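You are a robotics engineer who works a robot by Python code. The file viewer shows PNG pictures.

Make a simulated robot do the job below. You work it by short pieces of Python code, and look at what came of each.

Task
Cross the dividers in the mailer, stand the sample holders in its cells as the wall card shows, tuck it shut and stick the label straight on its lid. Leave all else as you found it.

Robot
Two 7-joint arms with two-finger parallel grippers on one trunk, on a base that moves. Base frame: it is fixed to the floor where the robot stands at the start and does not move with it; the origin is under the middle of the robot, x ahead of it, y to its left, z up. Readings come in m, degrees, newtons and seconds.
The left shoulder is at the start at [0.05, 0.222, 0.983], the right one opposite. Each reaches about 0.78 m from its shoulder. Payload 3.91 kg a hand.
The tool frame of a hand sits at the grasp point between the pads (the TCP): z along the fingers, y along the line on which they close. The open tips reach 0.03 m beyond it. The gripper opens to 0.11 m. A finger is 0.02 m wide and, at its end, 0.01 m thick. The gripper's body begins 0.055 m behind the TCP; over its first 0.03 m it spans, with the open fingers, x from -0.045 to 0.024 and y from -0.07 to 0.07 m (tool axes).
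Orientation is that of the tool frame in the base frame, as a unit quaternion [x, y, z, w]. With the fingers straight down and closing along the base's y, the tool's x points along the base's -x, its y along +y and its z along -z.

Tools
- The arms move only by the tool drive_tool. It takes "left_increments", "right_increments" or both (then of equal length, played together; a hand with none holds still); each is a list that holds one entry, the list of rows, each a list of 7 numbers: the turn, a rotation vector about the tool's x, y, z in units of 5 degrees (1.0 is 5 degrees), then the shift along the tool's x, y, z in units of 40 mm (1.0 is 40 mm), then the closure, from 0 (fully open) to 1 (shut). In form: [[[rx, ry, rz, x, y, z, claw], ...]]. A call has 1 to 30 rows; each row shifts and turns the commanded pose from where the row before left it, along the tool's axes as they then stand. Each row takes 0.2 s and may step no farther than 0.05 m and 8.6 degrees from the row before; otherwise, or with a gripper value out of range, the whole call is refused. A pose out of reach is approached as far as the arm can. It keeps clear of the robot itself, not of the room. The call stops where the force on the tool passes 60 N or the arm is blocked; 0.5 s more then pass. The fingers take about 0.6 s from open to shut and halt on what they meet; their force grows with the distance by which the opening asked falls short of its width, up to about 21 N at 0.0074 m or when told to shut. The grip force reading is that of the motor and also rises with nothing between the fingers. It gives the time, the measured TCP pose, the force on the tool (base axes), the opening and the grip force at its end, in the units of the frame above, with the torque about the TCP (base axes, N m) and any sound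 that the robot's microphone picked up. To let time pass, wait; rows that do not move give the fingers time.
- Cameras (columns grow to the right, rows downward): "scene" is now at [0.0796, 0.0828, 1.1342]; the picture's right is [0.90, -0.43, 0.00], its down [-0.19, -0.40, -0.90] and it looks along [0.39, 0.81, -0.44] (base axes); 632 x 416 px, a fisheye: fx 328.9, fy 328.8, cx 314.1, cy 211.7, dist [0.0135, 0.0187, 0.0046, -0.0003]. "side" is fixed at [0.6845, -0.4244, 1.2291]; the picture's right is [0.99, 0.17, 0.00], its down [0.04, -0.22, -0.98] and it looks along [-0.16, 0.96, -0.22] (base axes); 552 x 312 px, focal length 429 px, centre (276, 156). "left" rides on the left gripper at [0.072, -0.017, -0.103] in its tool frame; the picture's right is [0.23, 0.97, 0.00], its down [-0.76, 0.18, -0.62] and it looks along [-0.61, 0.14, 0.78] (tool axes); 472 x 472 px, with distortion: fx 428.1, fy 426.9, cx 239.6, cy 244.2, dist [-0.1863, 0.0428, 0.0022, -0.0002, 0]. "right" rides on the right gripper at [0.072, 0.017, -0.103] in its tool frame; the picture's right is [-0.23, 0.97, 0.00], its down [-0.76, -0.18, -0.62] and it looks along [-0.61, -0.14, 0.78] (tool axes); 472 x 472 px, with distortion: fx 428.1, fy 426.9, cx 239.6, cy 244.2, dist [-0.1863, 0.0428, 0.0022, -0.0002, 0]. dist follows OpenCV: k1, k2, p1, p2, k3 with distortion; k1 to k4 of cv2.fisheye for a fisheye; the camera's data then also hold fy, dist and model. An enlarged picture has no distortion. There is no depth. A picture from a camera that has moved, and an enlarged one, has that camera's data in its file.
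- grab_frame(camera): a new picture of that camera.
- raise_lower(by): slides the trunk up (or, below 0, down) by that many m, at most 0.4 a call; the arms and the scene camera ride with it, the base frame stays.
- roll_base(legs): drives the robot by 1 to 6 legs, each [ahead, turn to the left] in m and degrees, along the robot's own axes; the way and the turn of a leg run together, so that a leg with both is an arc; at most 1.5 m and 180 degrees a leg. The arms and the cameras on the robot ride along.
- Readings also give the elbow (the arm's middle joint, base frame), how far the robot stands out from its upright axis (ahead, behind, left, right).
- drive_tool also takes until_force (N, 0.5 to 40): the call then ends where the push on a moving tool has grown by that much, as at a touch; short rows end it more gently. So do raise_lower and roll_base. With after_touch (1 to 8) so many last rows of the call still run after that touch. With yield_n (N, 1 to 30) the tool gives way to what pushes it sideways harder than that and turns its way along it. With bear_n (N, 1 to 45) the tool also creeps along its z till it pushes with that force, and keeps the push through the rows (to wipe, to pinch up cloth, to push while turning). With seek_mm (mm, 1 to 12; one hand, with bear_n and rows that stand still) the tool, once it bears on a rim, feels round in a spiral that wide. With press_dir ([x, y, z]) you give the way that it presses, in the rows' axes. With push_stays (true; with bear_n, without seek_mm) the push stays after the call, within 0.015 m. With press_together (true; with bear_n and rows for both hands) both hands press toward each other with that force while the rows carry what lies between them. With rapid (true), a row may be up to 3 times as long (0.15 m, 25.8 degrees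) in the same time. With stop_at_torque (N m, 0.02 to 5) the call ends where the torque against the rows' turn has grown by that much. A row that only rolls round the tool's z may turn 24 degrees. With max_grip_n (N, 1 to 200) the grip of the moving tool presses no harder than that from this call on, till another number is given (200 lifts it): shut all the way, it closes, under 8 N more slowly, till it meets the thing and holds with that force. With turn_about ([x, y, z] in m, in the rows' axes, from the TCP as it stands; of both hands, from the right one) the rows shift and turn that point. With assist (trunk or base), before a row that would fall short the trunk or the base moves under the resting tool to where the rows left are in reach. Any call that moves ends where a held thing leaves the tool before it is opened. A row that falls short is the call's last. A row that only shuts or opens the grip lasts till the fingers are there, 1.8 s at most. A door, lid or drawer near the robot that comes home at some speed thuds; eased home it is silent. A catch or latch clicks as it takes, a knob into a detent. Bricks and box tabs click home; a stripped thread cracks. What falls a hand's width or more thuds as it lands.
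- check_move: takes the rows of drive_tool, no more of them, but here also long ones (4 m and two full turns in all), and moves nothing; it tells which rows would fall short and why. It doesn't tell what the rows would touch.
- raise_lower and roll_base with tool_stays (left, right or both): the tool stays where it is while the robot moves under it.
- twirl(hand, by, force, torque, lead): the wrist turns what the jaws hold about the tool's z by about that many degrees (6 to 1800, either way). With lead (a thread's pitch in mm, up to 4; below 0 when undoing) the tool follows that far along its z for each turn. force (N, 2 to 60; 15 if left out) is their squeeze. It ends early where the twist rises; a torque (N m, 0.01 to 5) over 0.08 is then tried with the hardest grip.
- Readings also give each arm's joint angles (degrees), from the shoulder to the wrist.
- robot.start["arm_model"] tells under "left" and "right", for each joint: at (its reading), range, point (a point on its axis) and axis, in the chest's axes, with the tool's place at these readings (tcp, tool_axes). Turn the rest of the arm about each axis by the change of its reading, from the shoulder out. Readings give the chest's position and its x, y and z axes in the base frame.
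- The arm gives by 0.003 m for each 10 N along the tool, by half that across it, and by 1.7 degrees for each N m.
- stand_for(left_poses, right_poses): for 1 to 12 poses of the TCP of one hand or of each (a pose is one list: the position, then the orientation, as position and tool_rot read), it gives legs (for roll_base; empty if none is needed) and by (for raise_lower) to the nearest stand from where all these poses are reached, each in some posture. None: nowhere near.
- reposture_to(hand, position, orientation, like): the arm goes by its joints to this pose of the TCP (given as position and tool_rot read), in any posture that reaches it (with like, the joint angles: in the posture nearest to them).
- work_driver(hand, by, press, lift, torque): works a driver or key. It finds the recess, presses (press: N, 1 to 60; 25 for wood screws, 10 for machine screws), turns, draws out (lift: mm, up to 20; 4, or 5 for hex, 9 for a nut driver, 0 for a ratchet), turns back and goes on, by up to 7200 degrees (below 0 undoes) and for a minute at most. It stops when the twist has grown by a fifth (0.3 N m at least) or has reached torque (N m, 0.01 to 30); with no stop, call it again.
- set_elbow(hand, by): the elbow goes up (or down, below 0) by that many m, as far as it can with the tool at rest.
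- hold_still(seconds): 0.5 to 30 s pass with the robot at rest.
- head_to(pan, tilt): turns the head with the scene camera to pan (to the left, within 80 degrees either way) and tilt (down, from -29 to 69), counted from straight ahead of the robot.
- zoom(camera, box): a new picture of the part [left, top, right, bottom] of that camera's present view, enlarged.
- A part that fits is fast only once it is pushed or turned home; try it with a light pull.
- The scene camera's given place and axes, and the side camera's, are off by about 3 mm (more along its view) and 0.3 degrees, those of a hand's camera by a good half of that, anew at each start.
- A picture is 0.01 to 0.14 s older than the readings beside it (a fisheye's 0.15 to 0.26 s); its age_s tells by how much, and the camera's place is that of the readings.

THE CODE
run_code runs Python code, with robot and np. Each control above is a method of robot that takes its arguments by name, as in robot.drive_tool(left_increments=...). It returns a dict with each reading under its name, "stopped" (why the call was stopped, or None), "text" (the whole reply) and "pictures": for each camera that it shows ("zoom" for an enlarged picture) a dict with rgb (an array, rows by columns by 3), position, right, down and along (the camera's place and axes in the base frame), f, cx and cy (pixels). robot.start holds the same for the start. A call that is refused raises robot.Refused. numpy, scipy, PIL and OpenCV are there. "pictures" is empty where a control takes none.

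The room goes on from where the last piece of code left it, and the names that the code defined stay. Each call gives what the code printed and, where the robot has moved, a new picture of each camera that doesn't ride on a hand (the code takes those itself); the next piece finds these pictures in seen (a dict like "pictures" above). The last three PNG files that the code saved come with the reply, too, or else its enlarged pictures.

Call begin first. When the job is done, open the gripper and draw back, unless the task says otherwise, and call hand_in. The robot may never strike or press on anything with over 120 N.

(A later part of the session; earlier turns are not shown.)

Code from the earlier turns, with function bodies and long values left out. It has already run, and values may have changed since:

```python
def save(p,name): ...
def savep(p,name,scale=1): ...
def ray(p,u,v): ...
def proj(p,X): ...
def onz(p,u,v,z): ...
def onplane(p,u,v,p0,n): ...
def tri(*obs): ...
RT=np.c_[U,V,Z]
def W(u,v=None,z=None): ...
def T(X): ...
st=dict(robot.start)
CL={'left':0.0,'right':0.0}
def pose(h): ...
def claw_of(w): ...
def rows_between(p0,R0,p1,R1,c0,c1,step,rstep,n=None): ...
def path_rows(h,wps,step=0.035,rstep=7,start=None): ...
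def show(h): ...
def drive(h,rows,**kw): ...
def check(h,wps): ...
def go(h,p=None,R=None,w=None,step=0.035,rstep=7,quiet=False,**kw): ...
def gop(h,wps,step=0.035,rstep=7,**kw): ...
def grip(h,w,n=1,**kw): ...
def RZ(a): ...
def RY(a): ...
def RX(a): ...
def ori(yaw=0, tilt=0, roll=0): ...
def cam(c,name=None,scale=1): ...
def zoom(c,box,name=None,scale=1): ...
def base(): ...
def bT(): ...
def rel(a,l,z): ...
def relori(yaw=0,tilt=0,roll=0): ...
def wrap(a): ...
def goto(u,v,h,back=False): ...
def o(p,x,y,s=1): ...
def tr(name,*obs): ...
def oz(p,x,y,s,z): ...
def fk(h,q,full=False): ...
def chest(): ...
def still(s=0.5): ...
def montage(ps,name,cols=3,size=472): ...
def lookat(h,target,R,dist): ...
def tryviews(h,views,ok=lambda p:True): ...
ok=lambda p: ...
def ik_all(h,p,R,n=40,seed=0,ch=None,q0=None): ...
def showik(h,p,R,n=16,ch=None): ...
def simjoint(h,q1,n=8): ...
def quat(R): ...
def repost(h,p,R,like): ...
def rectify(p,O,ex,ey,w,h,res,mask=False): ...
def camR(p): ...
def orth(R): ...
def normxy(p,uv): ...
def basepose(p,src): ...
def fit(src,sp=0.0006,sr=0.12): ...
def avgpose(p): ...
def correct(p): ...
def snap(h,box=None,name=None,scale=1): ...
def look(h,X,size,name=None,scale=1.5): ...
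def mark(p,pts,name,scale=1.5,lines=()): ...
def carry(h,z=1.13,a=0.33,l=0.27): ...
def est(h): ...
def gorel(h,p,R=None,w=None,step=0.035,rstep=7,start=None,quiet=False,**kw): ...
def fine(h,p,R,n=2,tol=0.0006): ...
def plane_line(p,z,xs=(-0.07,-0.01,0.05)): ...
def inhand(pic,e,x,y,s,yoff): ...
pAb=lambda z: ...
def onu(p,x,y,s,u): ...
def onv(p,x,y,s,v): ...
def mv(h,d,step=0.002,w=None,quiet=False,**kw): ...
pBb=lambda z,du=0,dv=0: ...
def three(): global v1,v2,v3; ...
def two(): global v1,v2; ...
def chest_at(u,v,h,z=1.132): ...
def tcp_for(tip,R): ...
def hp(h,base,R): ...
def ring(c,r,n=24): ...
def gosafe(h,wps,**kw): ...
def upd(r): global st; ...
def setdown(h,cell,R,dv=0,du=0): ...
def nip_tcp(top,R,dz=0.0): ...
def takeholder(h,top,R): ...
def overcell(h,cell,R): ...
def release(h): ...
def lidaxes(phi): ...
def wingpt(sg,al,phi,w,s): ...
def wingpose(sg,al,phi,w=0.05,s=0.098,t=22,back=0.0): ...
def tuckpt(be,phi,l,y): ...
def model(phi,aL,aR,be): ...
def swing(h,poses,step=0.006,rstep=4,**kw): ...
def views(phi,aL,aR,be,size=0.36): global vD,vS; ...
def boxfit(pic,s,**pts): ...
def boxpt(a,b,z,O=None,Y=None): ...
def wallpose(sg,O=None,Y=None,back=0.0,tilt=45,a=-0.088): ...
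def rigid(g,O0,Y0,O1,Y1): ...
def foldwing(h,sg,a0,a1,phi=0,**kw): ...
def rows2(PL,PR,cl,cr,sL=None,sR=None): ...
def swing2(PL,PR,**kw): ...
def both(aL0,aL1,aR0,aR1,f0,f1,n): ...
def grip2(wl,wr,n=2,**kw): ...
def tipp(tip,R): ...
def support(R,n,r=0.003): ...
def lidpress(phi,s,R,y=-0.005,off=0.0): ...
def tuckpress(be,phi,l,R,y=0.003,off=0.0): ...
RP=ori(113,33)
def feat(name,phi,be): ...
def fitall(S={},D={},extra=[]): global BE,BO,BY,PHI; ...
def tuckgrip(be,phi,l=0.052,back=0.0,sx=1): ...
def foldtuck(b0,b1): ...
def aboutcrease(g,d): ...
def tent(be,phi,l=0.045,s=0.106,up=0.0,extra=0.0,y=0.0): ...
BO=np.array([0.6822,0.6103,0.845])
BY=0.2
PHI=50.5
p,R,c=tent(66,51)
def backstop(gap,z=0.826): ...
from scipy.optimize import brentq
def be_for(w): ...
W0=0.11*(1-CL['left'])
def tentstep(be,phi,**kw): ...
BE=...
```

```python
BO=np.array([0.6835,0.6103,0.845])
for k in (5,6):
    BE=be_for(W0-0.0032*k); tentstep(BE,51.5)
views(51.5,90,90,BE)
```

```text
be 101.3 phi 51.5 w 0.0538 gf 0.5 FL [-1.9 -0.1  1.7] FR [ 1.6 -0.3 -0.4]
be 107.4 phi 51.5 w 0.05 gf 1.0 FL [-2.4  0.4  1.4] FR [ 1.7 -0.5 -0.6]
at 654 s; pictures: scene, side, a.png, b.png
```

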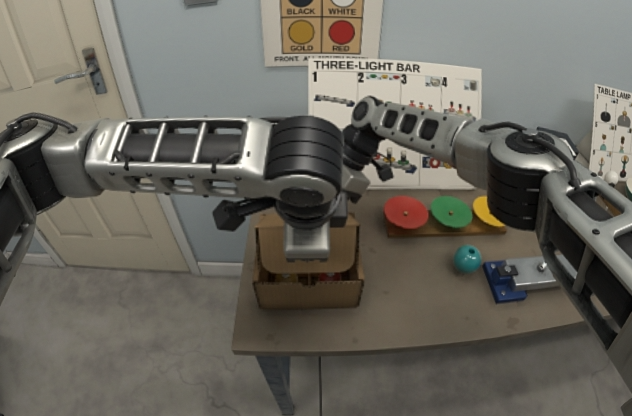

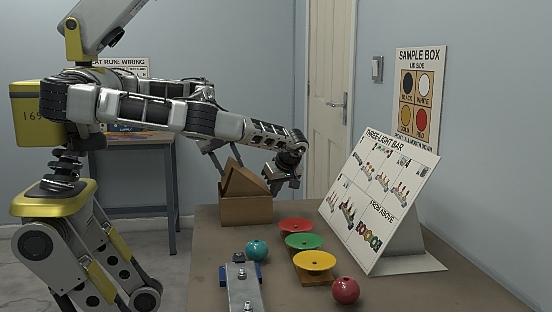

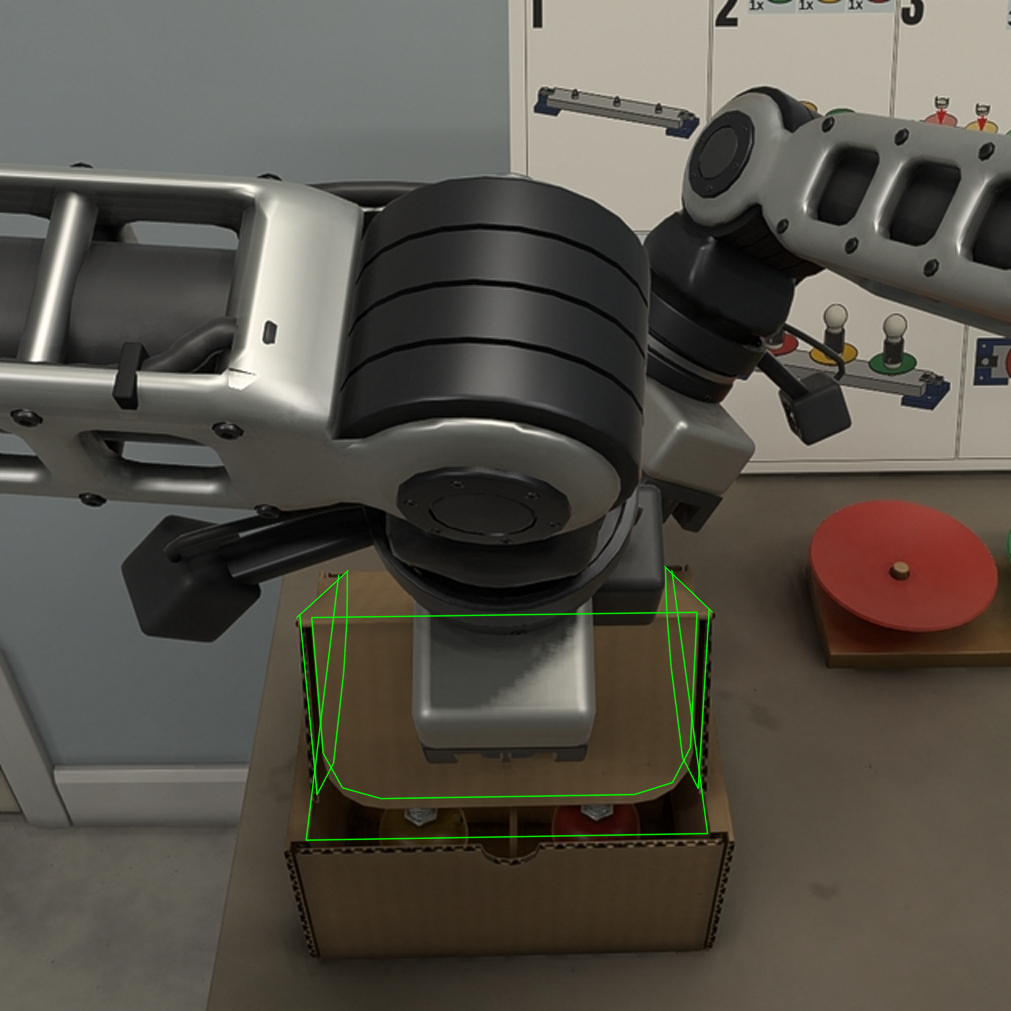

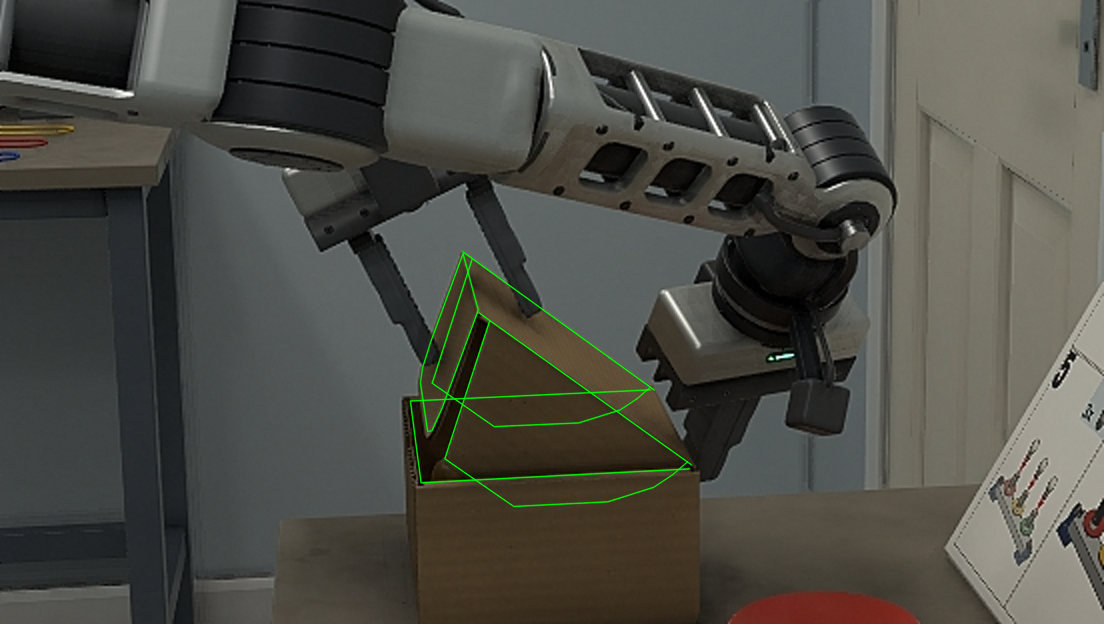

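```python
BE=be_for(W0-0.0032*7); tentstep(BE,51.5)
for ph in (54,56.5): tentstep(BE,ph)
views(56.5,90,90,BE)
v2=look('side',(0.56,0.58,0.87),0.25); mark(v2,[],'c.png',2,model(56.5,90,90,BE))
```

```text
be 113.3 phi 51.5 w 0.0455 gf 1.7 FL [-0.9 -0.1  1.9] FR [ 1.5 -0.3  0. ]
be 113.3 phi 54.0 w 0.0476 gf 1.5 FL [-1.4  0.8  1.9] FR [ 1.  -0.   0.2]
be 113.3 phi 56.5 w 0.0453 gf 1.7 FL [-1.7  0.2  2.6] FR [ 0.6 -0.6 -0.4]
at 658 s; pictures: scene, side, a.png, b.png, c.png
```

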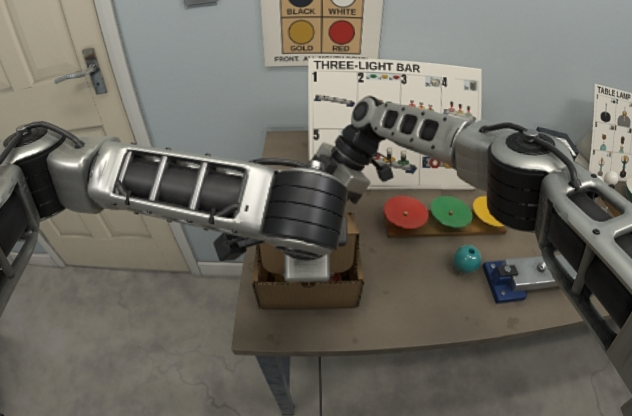

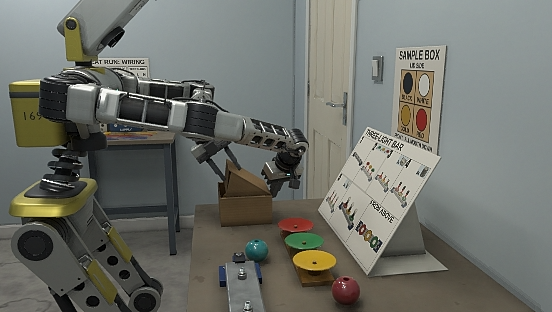

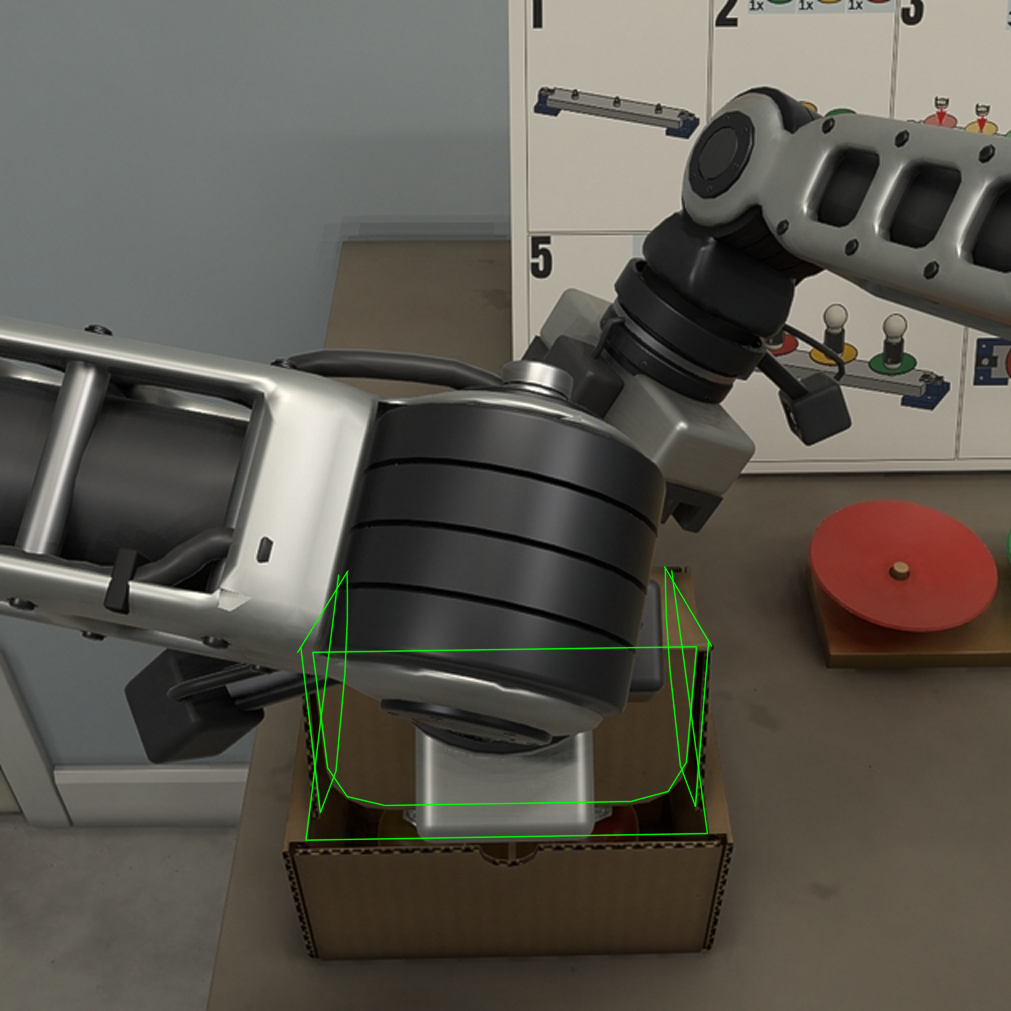

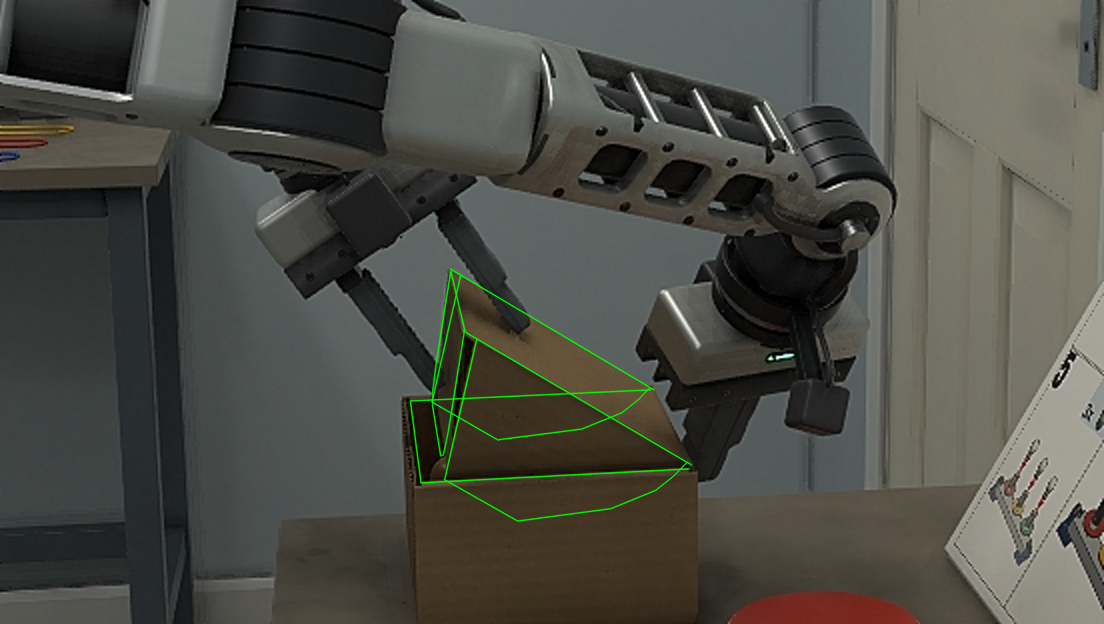

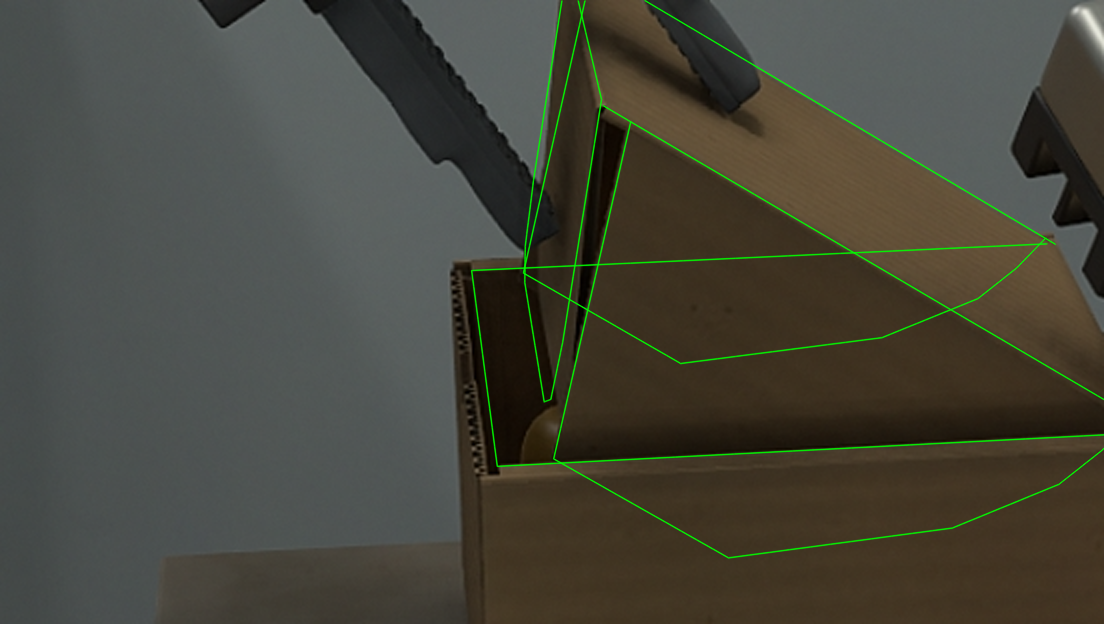

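```python
for ph in (59,62): tentstep(BE,ph)
BE=be_for(W0-0.0032*6); tentstep(BE,62.5)
tentstep(BE,65)
views(65,90,90,BE)
v2=look('side',(0.56,0.58,0.87),0.25); mark(v2,[],'c.png',2,model(65,90,90,BE))
```

```text
be 113.3 phi 59.0 w 0.0499 gf 0.8 FL [-0.2 -0.3  1.2] FR [ 0.3 -0.4 -0. ]
be 113.3 phi 62.0 w 0.0472 gf 1.5 FL [-1.5  0.3  0.8] FR [ 0.4 -0.1  0.3]
be 107.4 phi 62.5 w 0.0533 gf 0.7 FL [-0.3 -0.5  1.1] FR [ 0.   0.1 -0.1]
be 107.4 phi 65.0 w 0.0535 gf 0.3 FL [-0.7  1.2  0.9] FR [-0.2  0.1 -0.1]
at 664 s; pictures: scene, side, a.png, b.png, c.png
```

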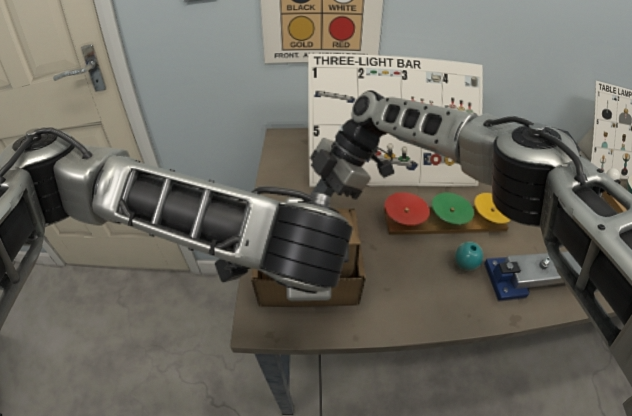

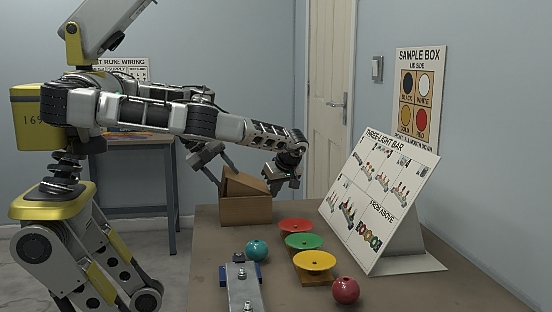

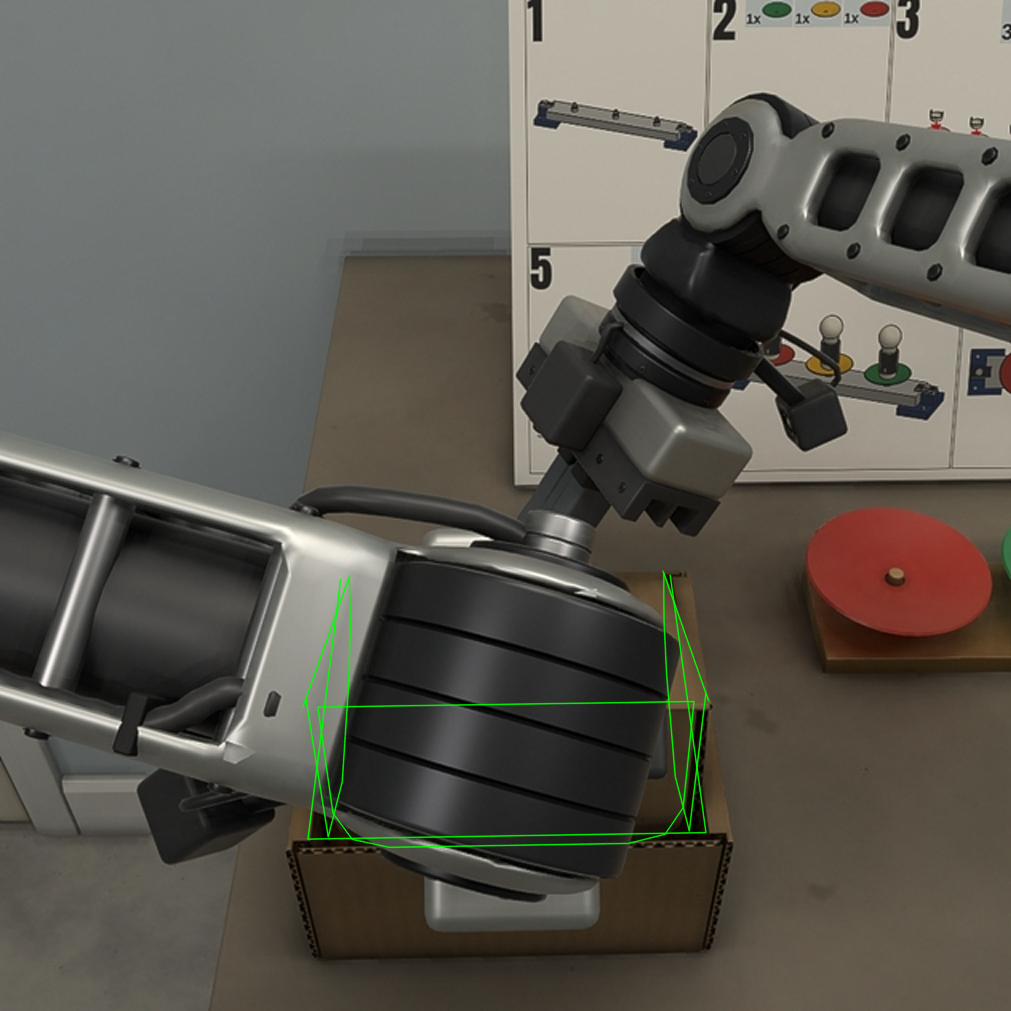

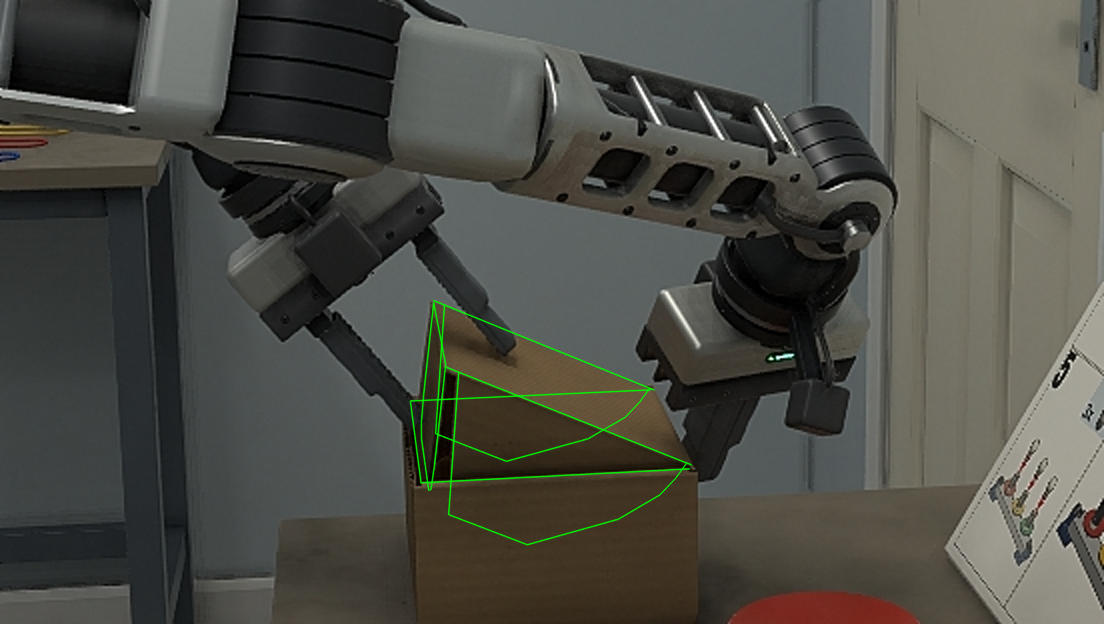

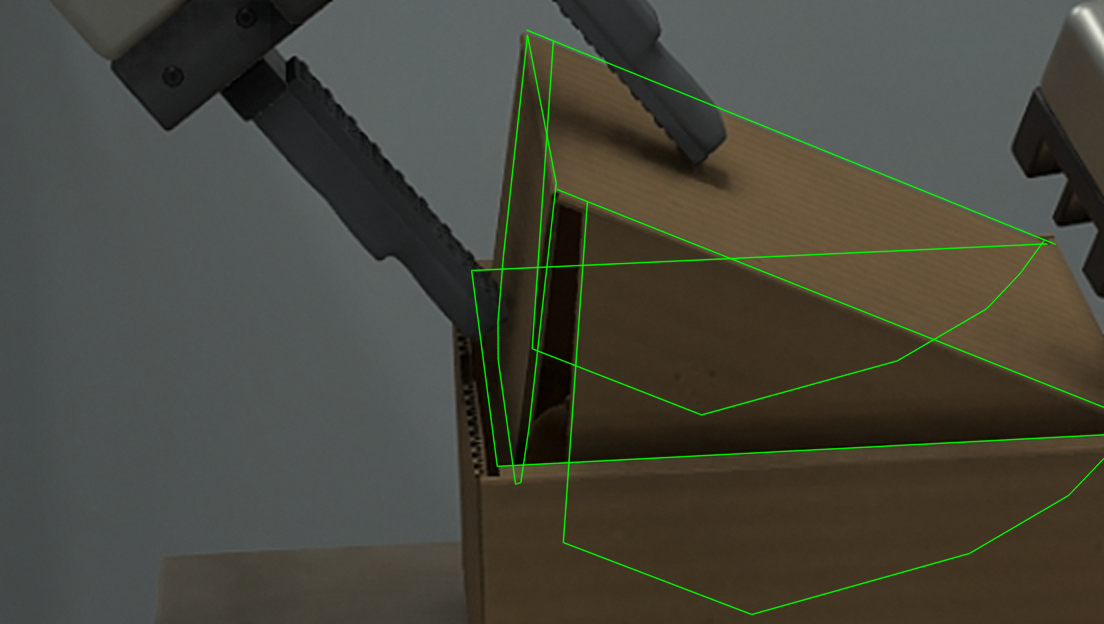

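```python
def rearpose(phi,al,s=0.106,w=0.0533,y=0.0,dz=0.0):
    es,en,ev=lidaxes(phi); B=BO+s*es+y*ev-0.0012*en+np.array([0,0,dz])
    a=np.radians(al); yy=RZ(BY)@np.array([np.cos(a),0,np.sin(a)]); x=ev; z=np.cross(x,yy)
    R=RT@np.c_[x,yy,z]; return tipp(B-w/2*yy,R)
p,R=est('left'); zT=T(R[:,2]); al0=np.degrees(np.arctan2(zT[0],-zT[2])); print(al0, T(p), T(rearpose(65,al0)[0]))
ps=[rearpose(65+(al0-a)/al0*2,a) for a in np.linspace(al0,0,9)[1:]]
print(check('left',ps))
r=swing('left',ps[:4]); print(r['stopped'],T(st['right_mean force']).round(1))
v2=look('side',(0.56,0.58,0.87),0.25); mark(v2,[],'c.png',2,model(66,90,90,104))
```

```text
37.81871784977775 [0.549  0.6084 0.8994] [0.5485 0.6098 0.8982]
every row is in reach
left T [0.5525 0.6095 0.9098] zT [ 0.322  0.007 -0.947] yT [ 0.947 -0.002  0.322] w 0.0504 gf 0.1 F(T) [ 0.4  0.1 -0.1] q [ 83.  18. -91. 110.  63. -91.   4.]
   F [ 0.07 -0.3  -0.43] Tq [-0.009  0.003 -0.03 ]
None [ 0.4 -0.1 -0.4]
at 666 s; pictures: scene, side, c.png
```

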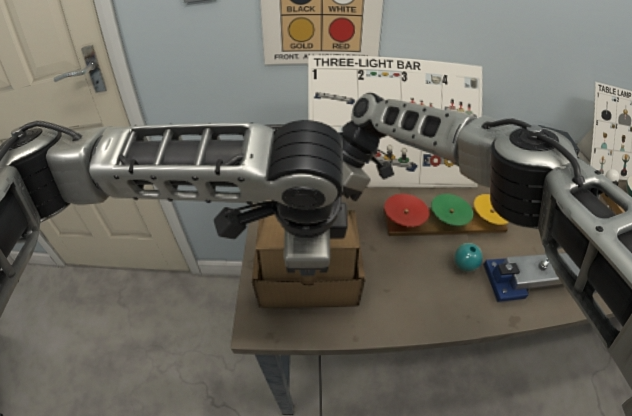

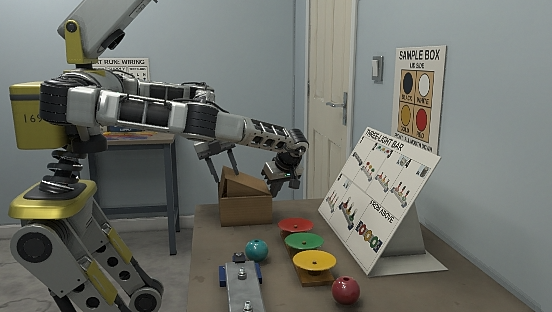

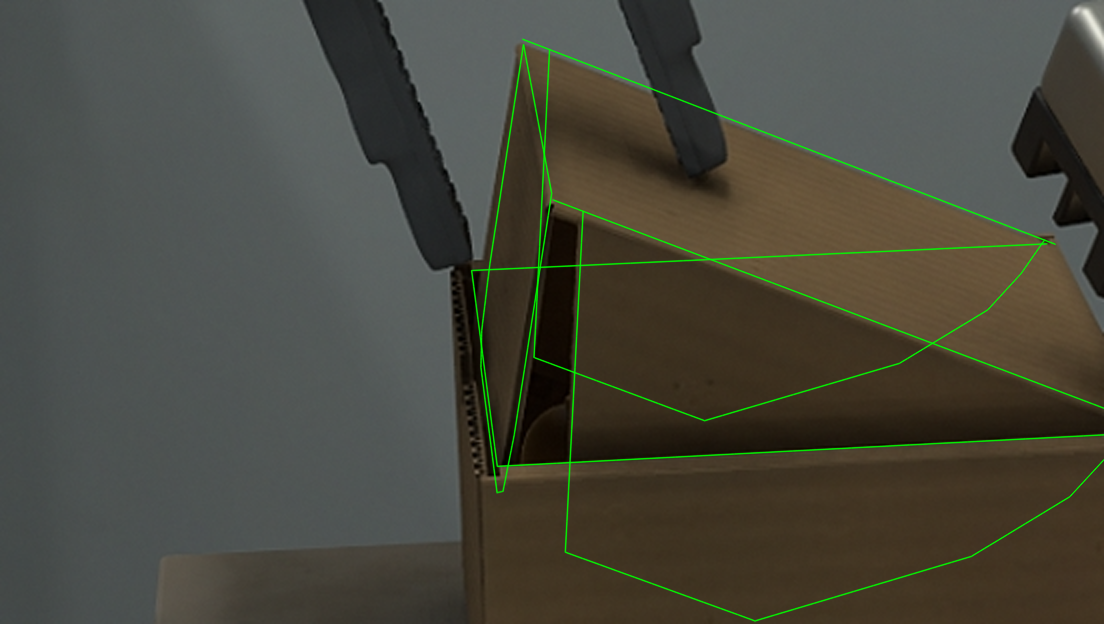

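```python
ps=[rearpose(66+(19-a)/19*2,a,w=0.051) for a in (14,9,4,0)]
r=swing('left',ps)
for ph in (71,74,77,80):
    r=swing('left',[rearpose(ph,0,w=0.051)],step=0.004,until_force=6); print(ph,r['stopped'],T(st['right_mean force']).round(1))
    if r['stopped'] or np.linalg.norm(st['left_mean force'])>6: break
views(ph,90,90,95)
v2=look('side',(0.56,0.58,0.87),0.25); mark(v2,[],'c.png',2,model(ph,90,90,95))
```

```text
left T [0.5613 0.6102 0.9161] zT [ 0.004  0.001 -1.   ] yT [1.    0.007 0.004] w 0.0504 gf 0.1 F(T) [0.1 0.2 1.8] q [ 81.  16. -85.  96.  82. -93. -10.]
   F [-0.46  0.74  1.91] Tq [-0.013 -0.038  0.   ]
left T [0.5589 0.6091 0.9111] zT [ 0.003  0.002 -1.   ] yT [1.    0.007 0.003] w 0.0504 gf 0.7 F(T) [1.1 1.  2. ] q [ 81.  16. -85.  97.  81. -93.  -9.]
   F [0.03 0.67 1.56] Tq [ 0.053 -0.061  0.01 ]
71 None [-0.1 -0.3  0.1]
  >> stopped in row 2 (left hand): the force on the tool changed by as much as was asked; the commanded pose now lies on the row's line, as far along as the tool got
left T [0.5564 0.61   0.9097] zT [-0.004 -0.008 -1.   ] yT [ 1.    -0.003 -0.004] w 0.0506 gf 0.0 F(T) [ 0.7 -0.2  1.2] q [ 80.  16. -85.  97.  81. -93. -10.]
   F [ 0.78 -0.    1.57] Tq [-0.029 -0.085 -0.01 ]
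74 stopped in row 2 (left hand): the force on the tool changed by as much as was asked; the commanded pose now lies on the row's line, as far along as the tool got [ 0.1 -0.2 -0.4]
at 672 s; pictures: scene, side, a.png, b.png, c.png
```

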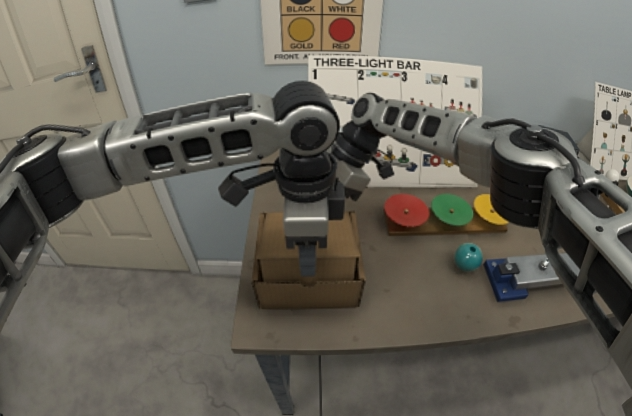

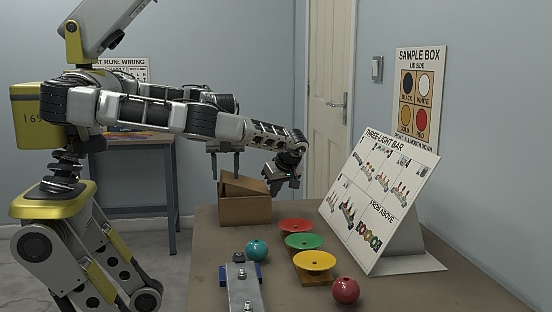

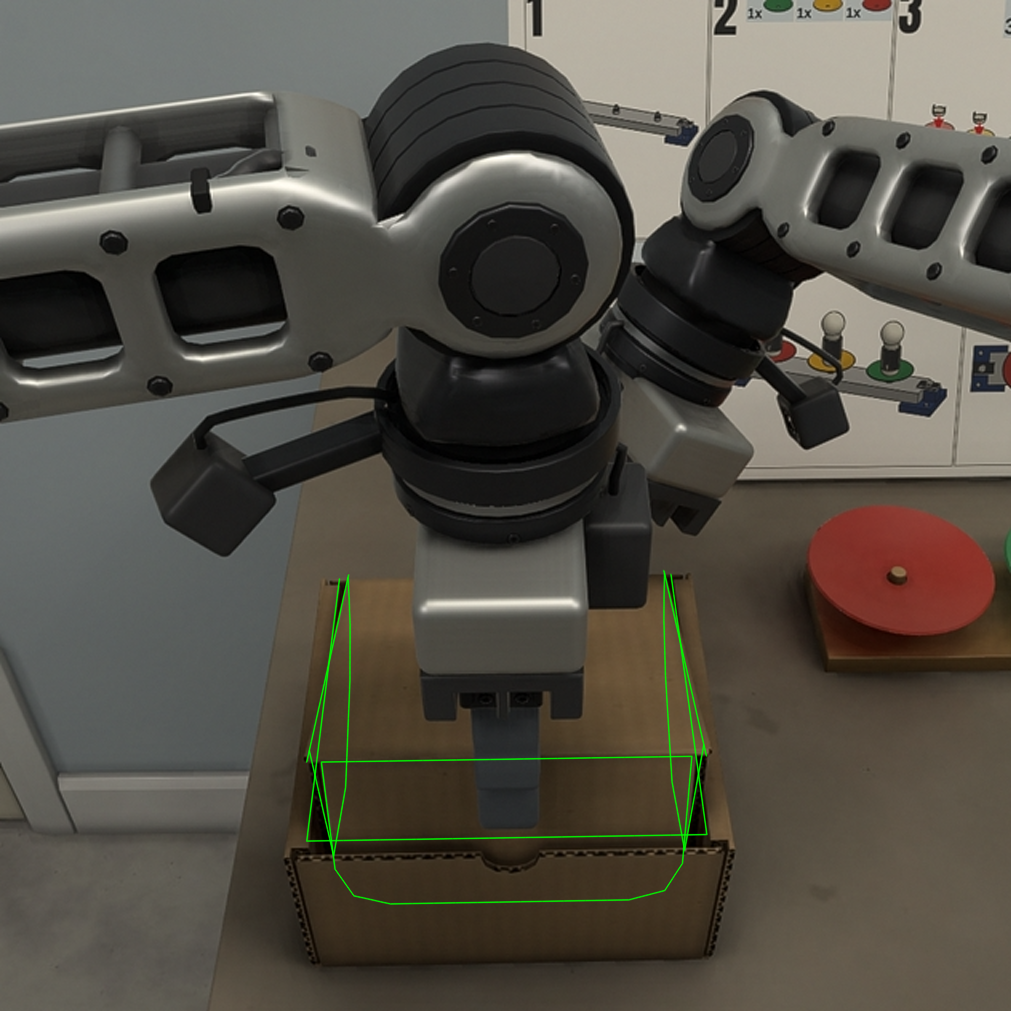

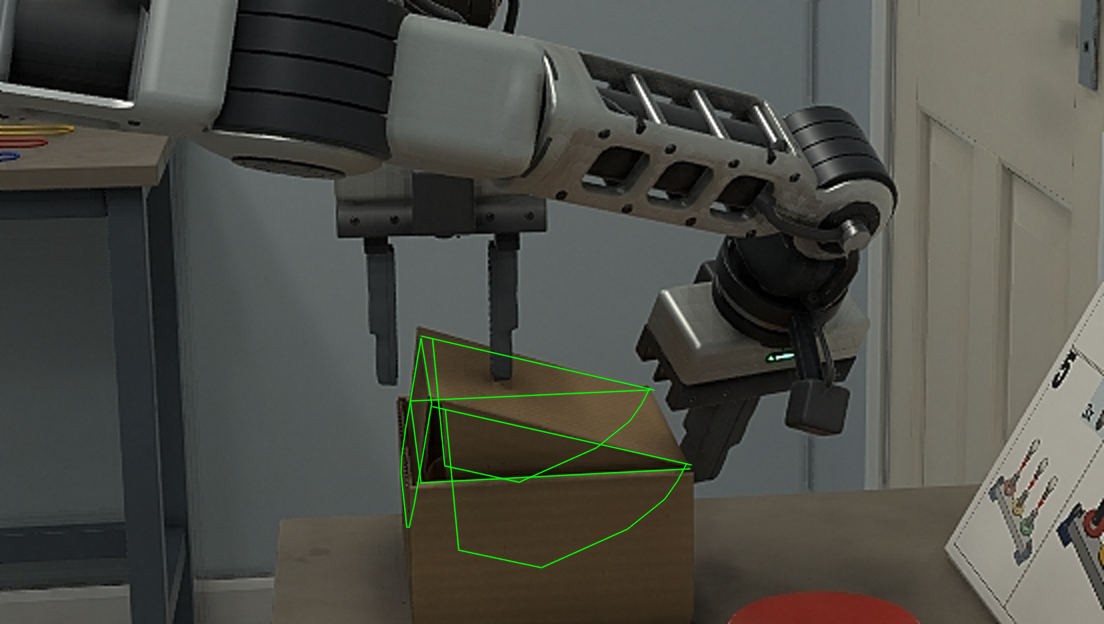

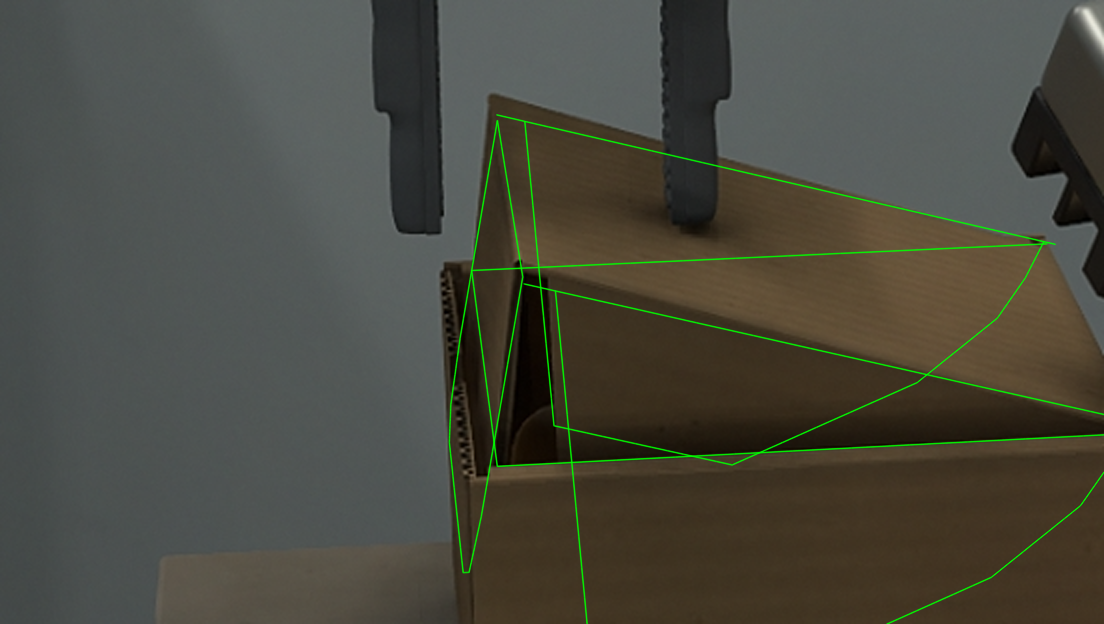

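```python
a=snap('left',None,'a.png',2); b=snap('right',None,'b.png',2)
c=look('side',(0.56,0.56,0.84),0.16,'c.png',2)
```

```text
at 672 s; pictures: a.png, b.png, c.png
```

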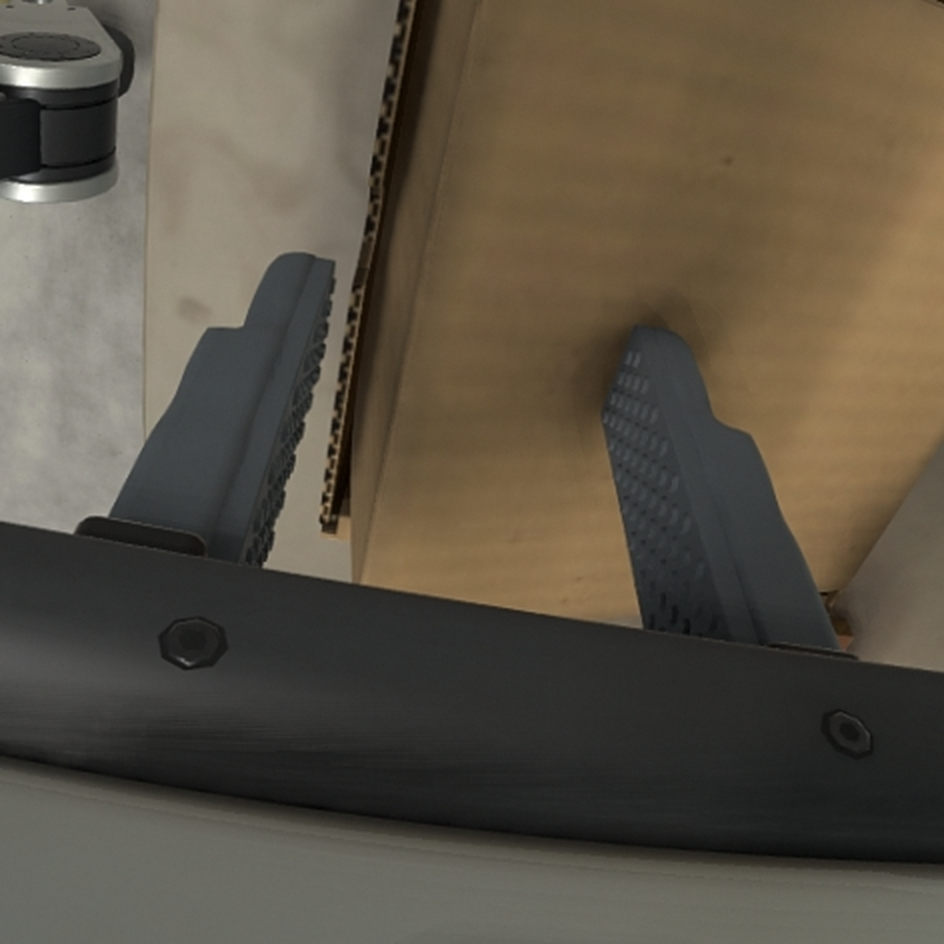

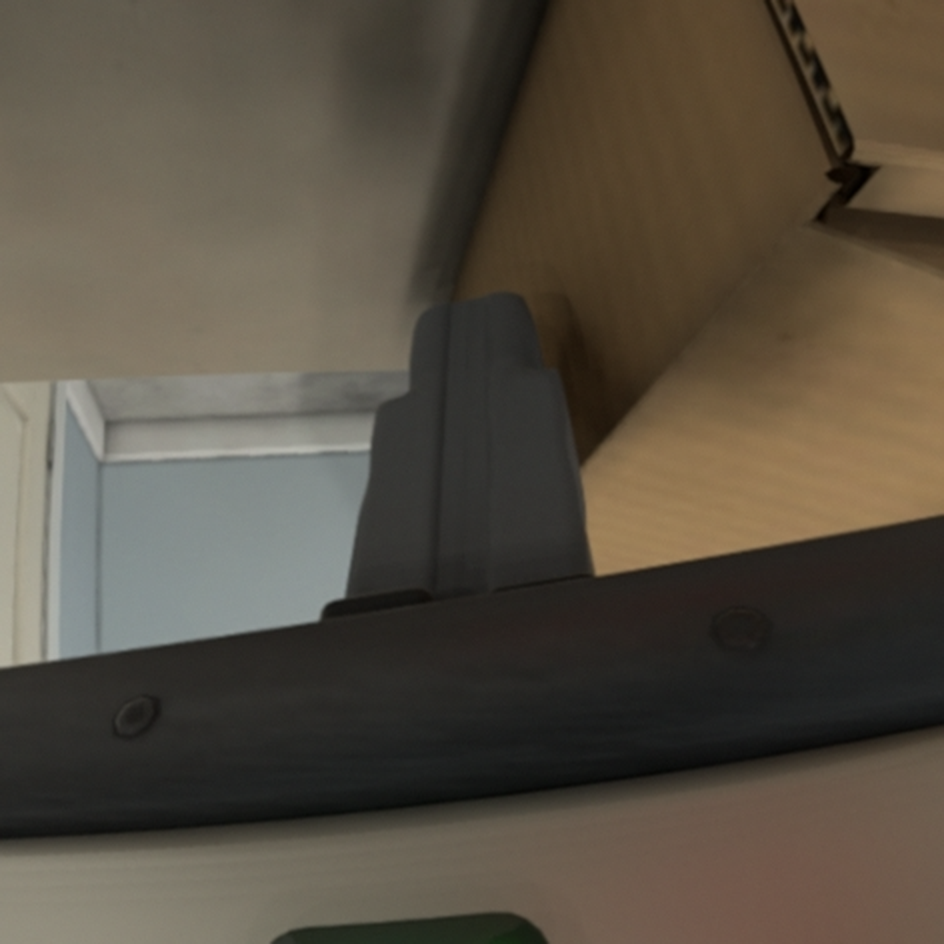

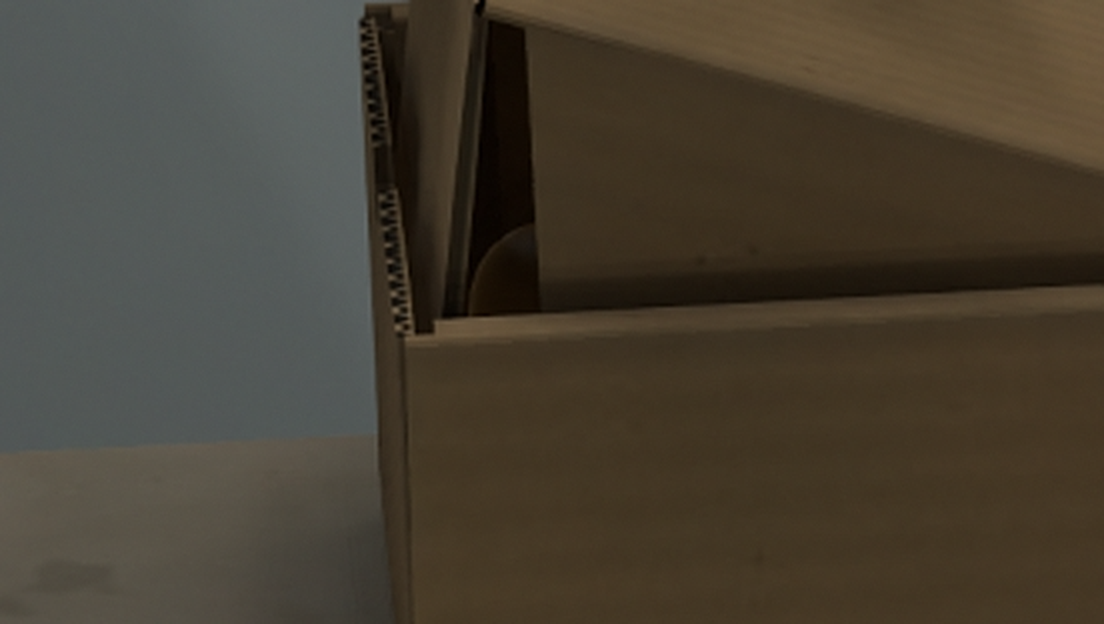

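```python
BO=np.array([0.6812,0.6103,0.845])
for i in range(5):
    r=mv('left',(-0.0003,0,-0.001),step=0.002,quiet=True); still()
    print(T(est('left')[0]).round(4),'F',T(st['left_mean force']).round(1),'Tq',T(st['left_torque']).round(2),r.get('sound'))
    if np.linalg.norm(st['left_mean force'])>7: break
c=look('side',(0.56,0.56,0.84),0.16,'c.png',2)
```

```text
[0.5564 0.6095 0.9087] F [-0.2  0.4  3.9] Tq [-0.   -0.1  -0.02] None
[0.5561 0.61   0.9094] F [1.4 0.4 4.2] Tq [ 0.05 -0.16  0.02] None
[0.5561 0.6103 0.9082] F [ 1.4 -1.1  5.5] Tq [-0.07 -0.19  0.02] None
[0.5567 0.6101 0.9076] F [ 1.  -0.7  7.8] Tq [ 0.   -0.28 -0.02] None
at 675 s; pictures: scene, side, c.png
```

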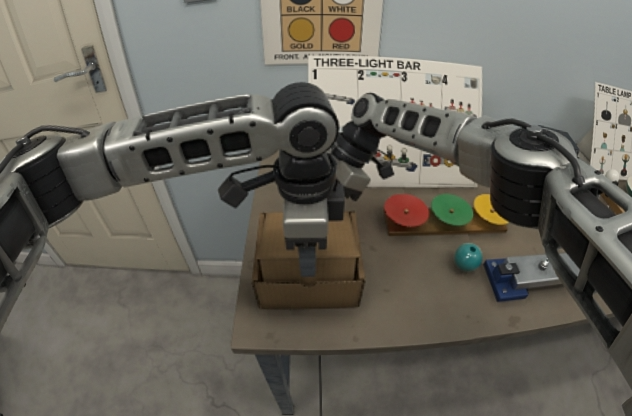

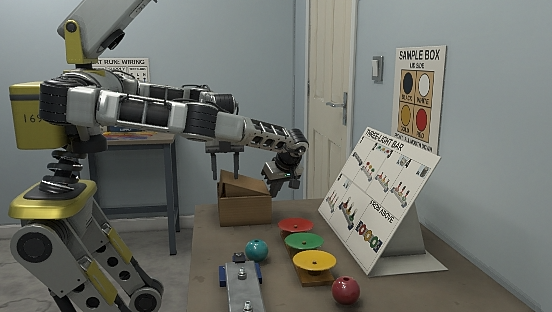

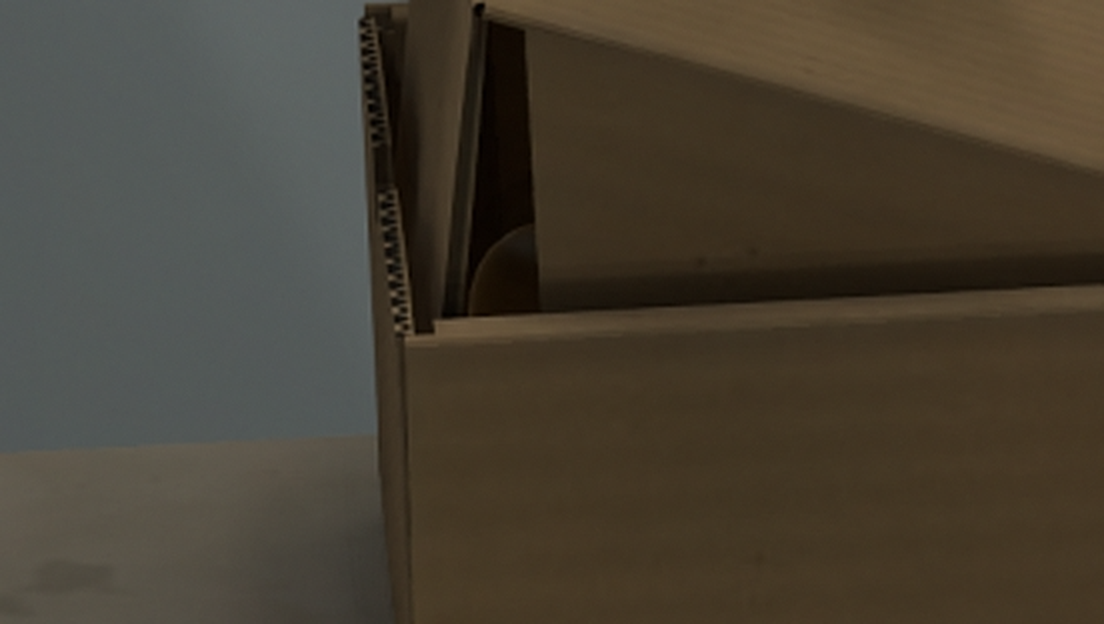

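```python
mv('left',(0.0012,0,0.005),step=0.002); still(); print(T(st['left_mean force']).round(1))
p,R=pose('right')
wps=[(p+W((0.012,-0.005,0.03)),R),(p+W((0.012,-0.06,0.10)),R),(W((0.62,0.44,0.96)),ori(95,10)),(W((0.54,0.44,0.915)),ori(90,0))]
print(check('right',wps))
```

```text
left T [0.5584 0.61   0.9079] zT [-0.003 -0.01  -1.   ] yT [ 1.    -0.003 -0.003] w 0.0505 gf 0.5 F(T) [ 0.9 -0.8 -0.4] q [ 80.  16. -85.  97.  81. -93. -10.]
[ 0.4 -0.1  1.2]
every row is in reach
at 676 s; pictures: scene, side
```

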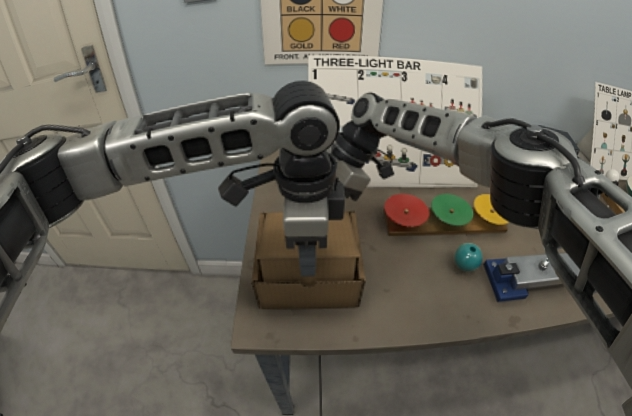

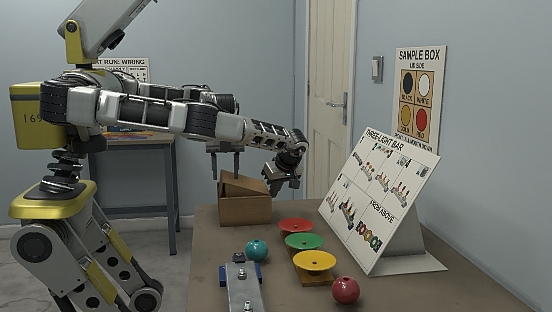

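```python
r=gosafe('right',wps,step=0.025,rstep=6,until_force=None) if False else gosafe('right',wps,step=0.025,rstep=6)
still()
print(T(st['left_mean force']).round(1))
a=snap('right',None,'a.png',2); print(T(a['position']))
b=look('right',(0.545,0.6,0.82),0.12,'b.png',2)
from PIL import Image
def bright(p,name,g=2.5,scale=2):
    x=(np.clip(p['rgb']/255.,0,1)**(1/g)*255).astype(np.uint8); Image.fromarray(x).resize((int(x.shape[1]*scale),int(x.shape[0]*scale)),Image.BICUBIC).save(name)
bright(b,'c.png',2)
```

```text
right T [0.5414 0.441  0.9145] zT [ 0.004  0.005 -1.   ] yT [-1.     0.001 -0.004] w 0.0 gf 16.4 F(T) [ 0.1 -0.3 -0.4] q [ 114.   40. -126.  115.  100.  -65.  -23.]
[0.5 0.1 1.5]
[0.5241 0.3657 1.0206]
at 680 s; pictures: scene, side, a.png, b.png, c.png
```

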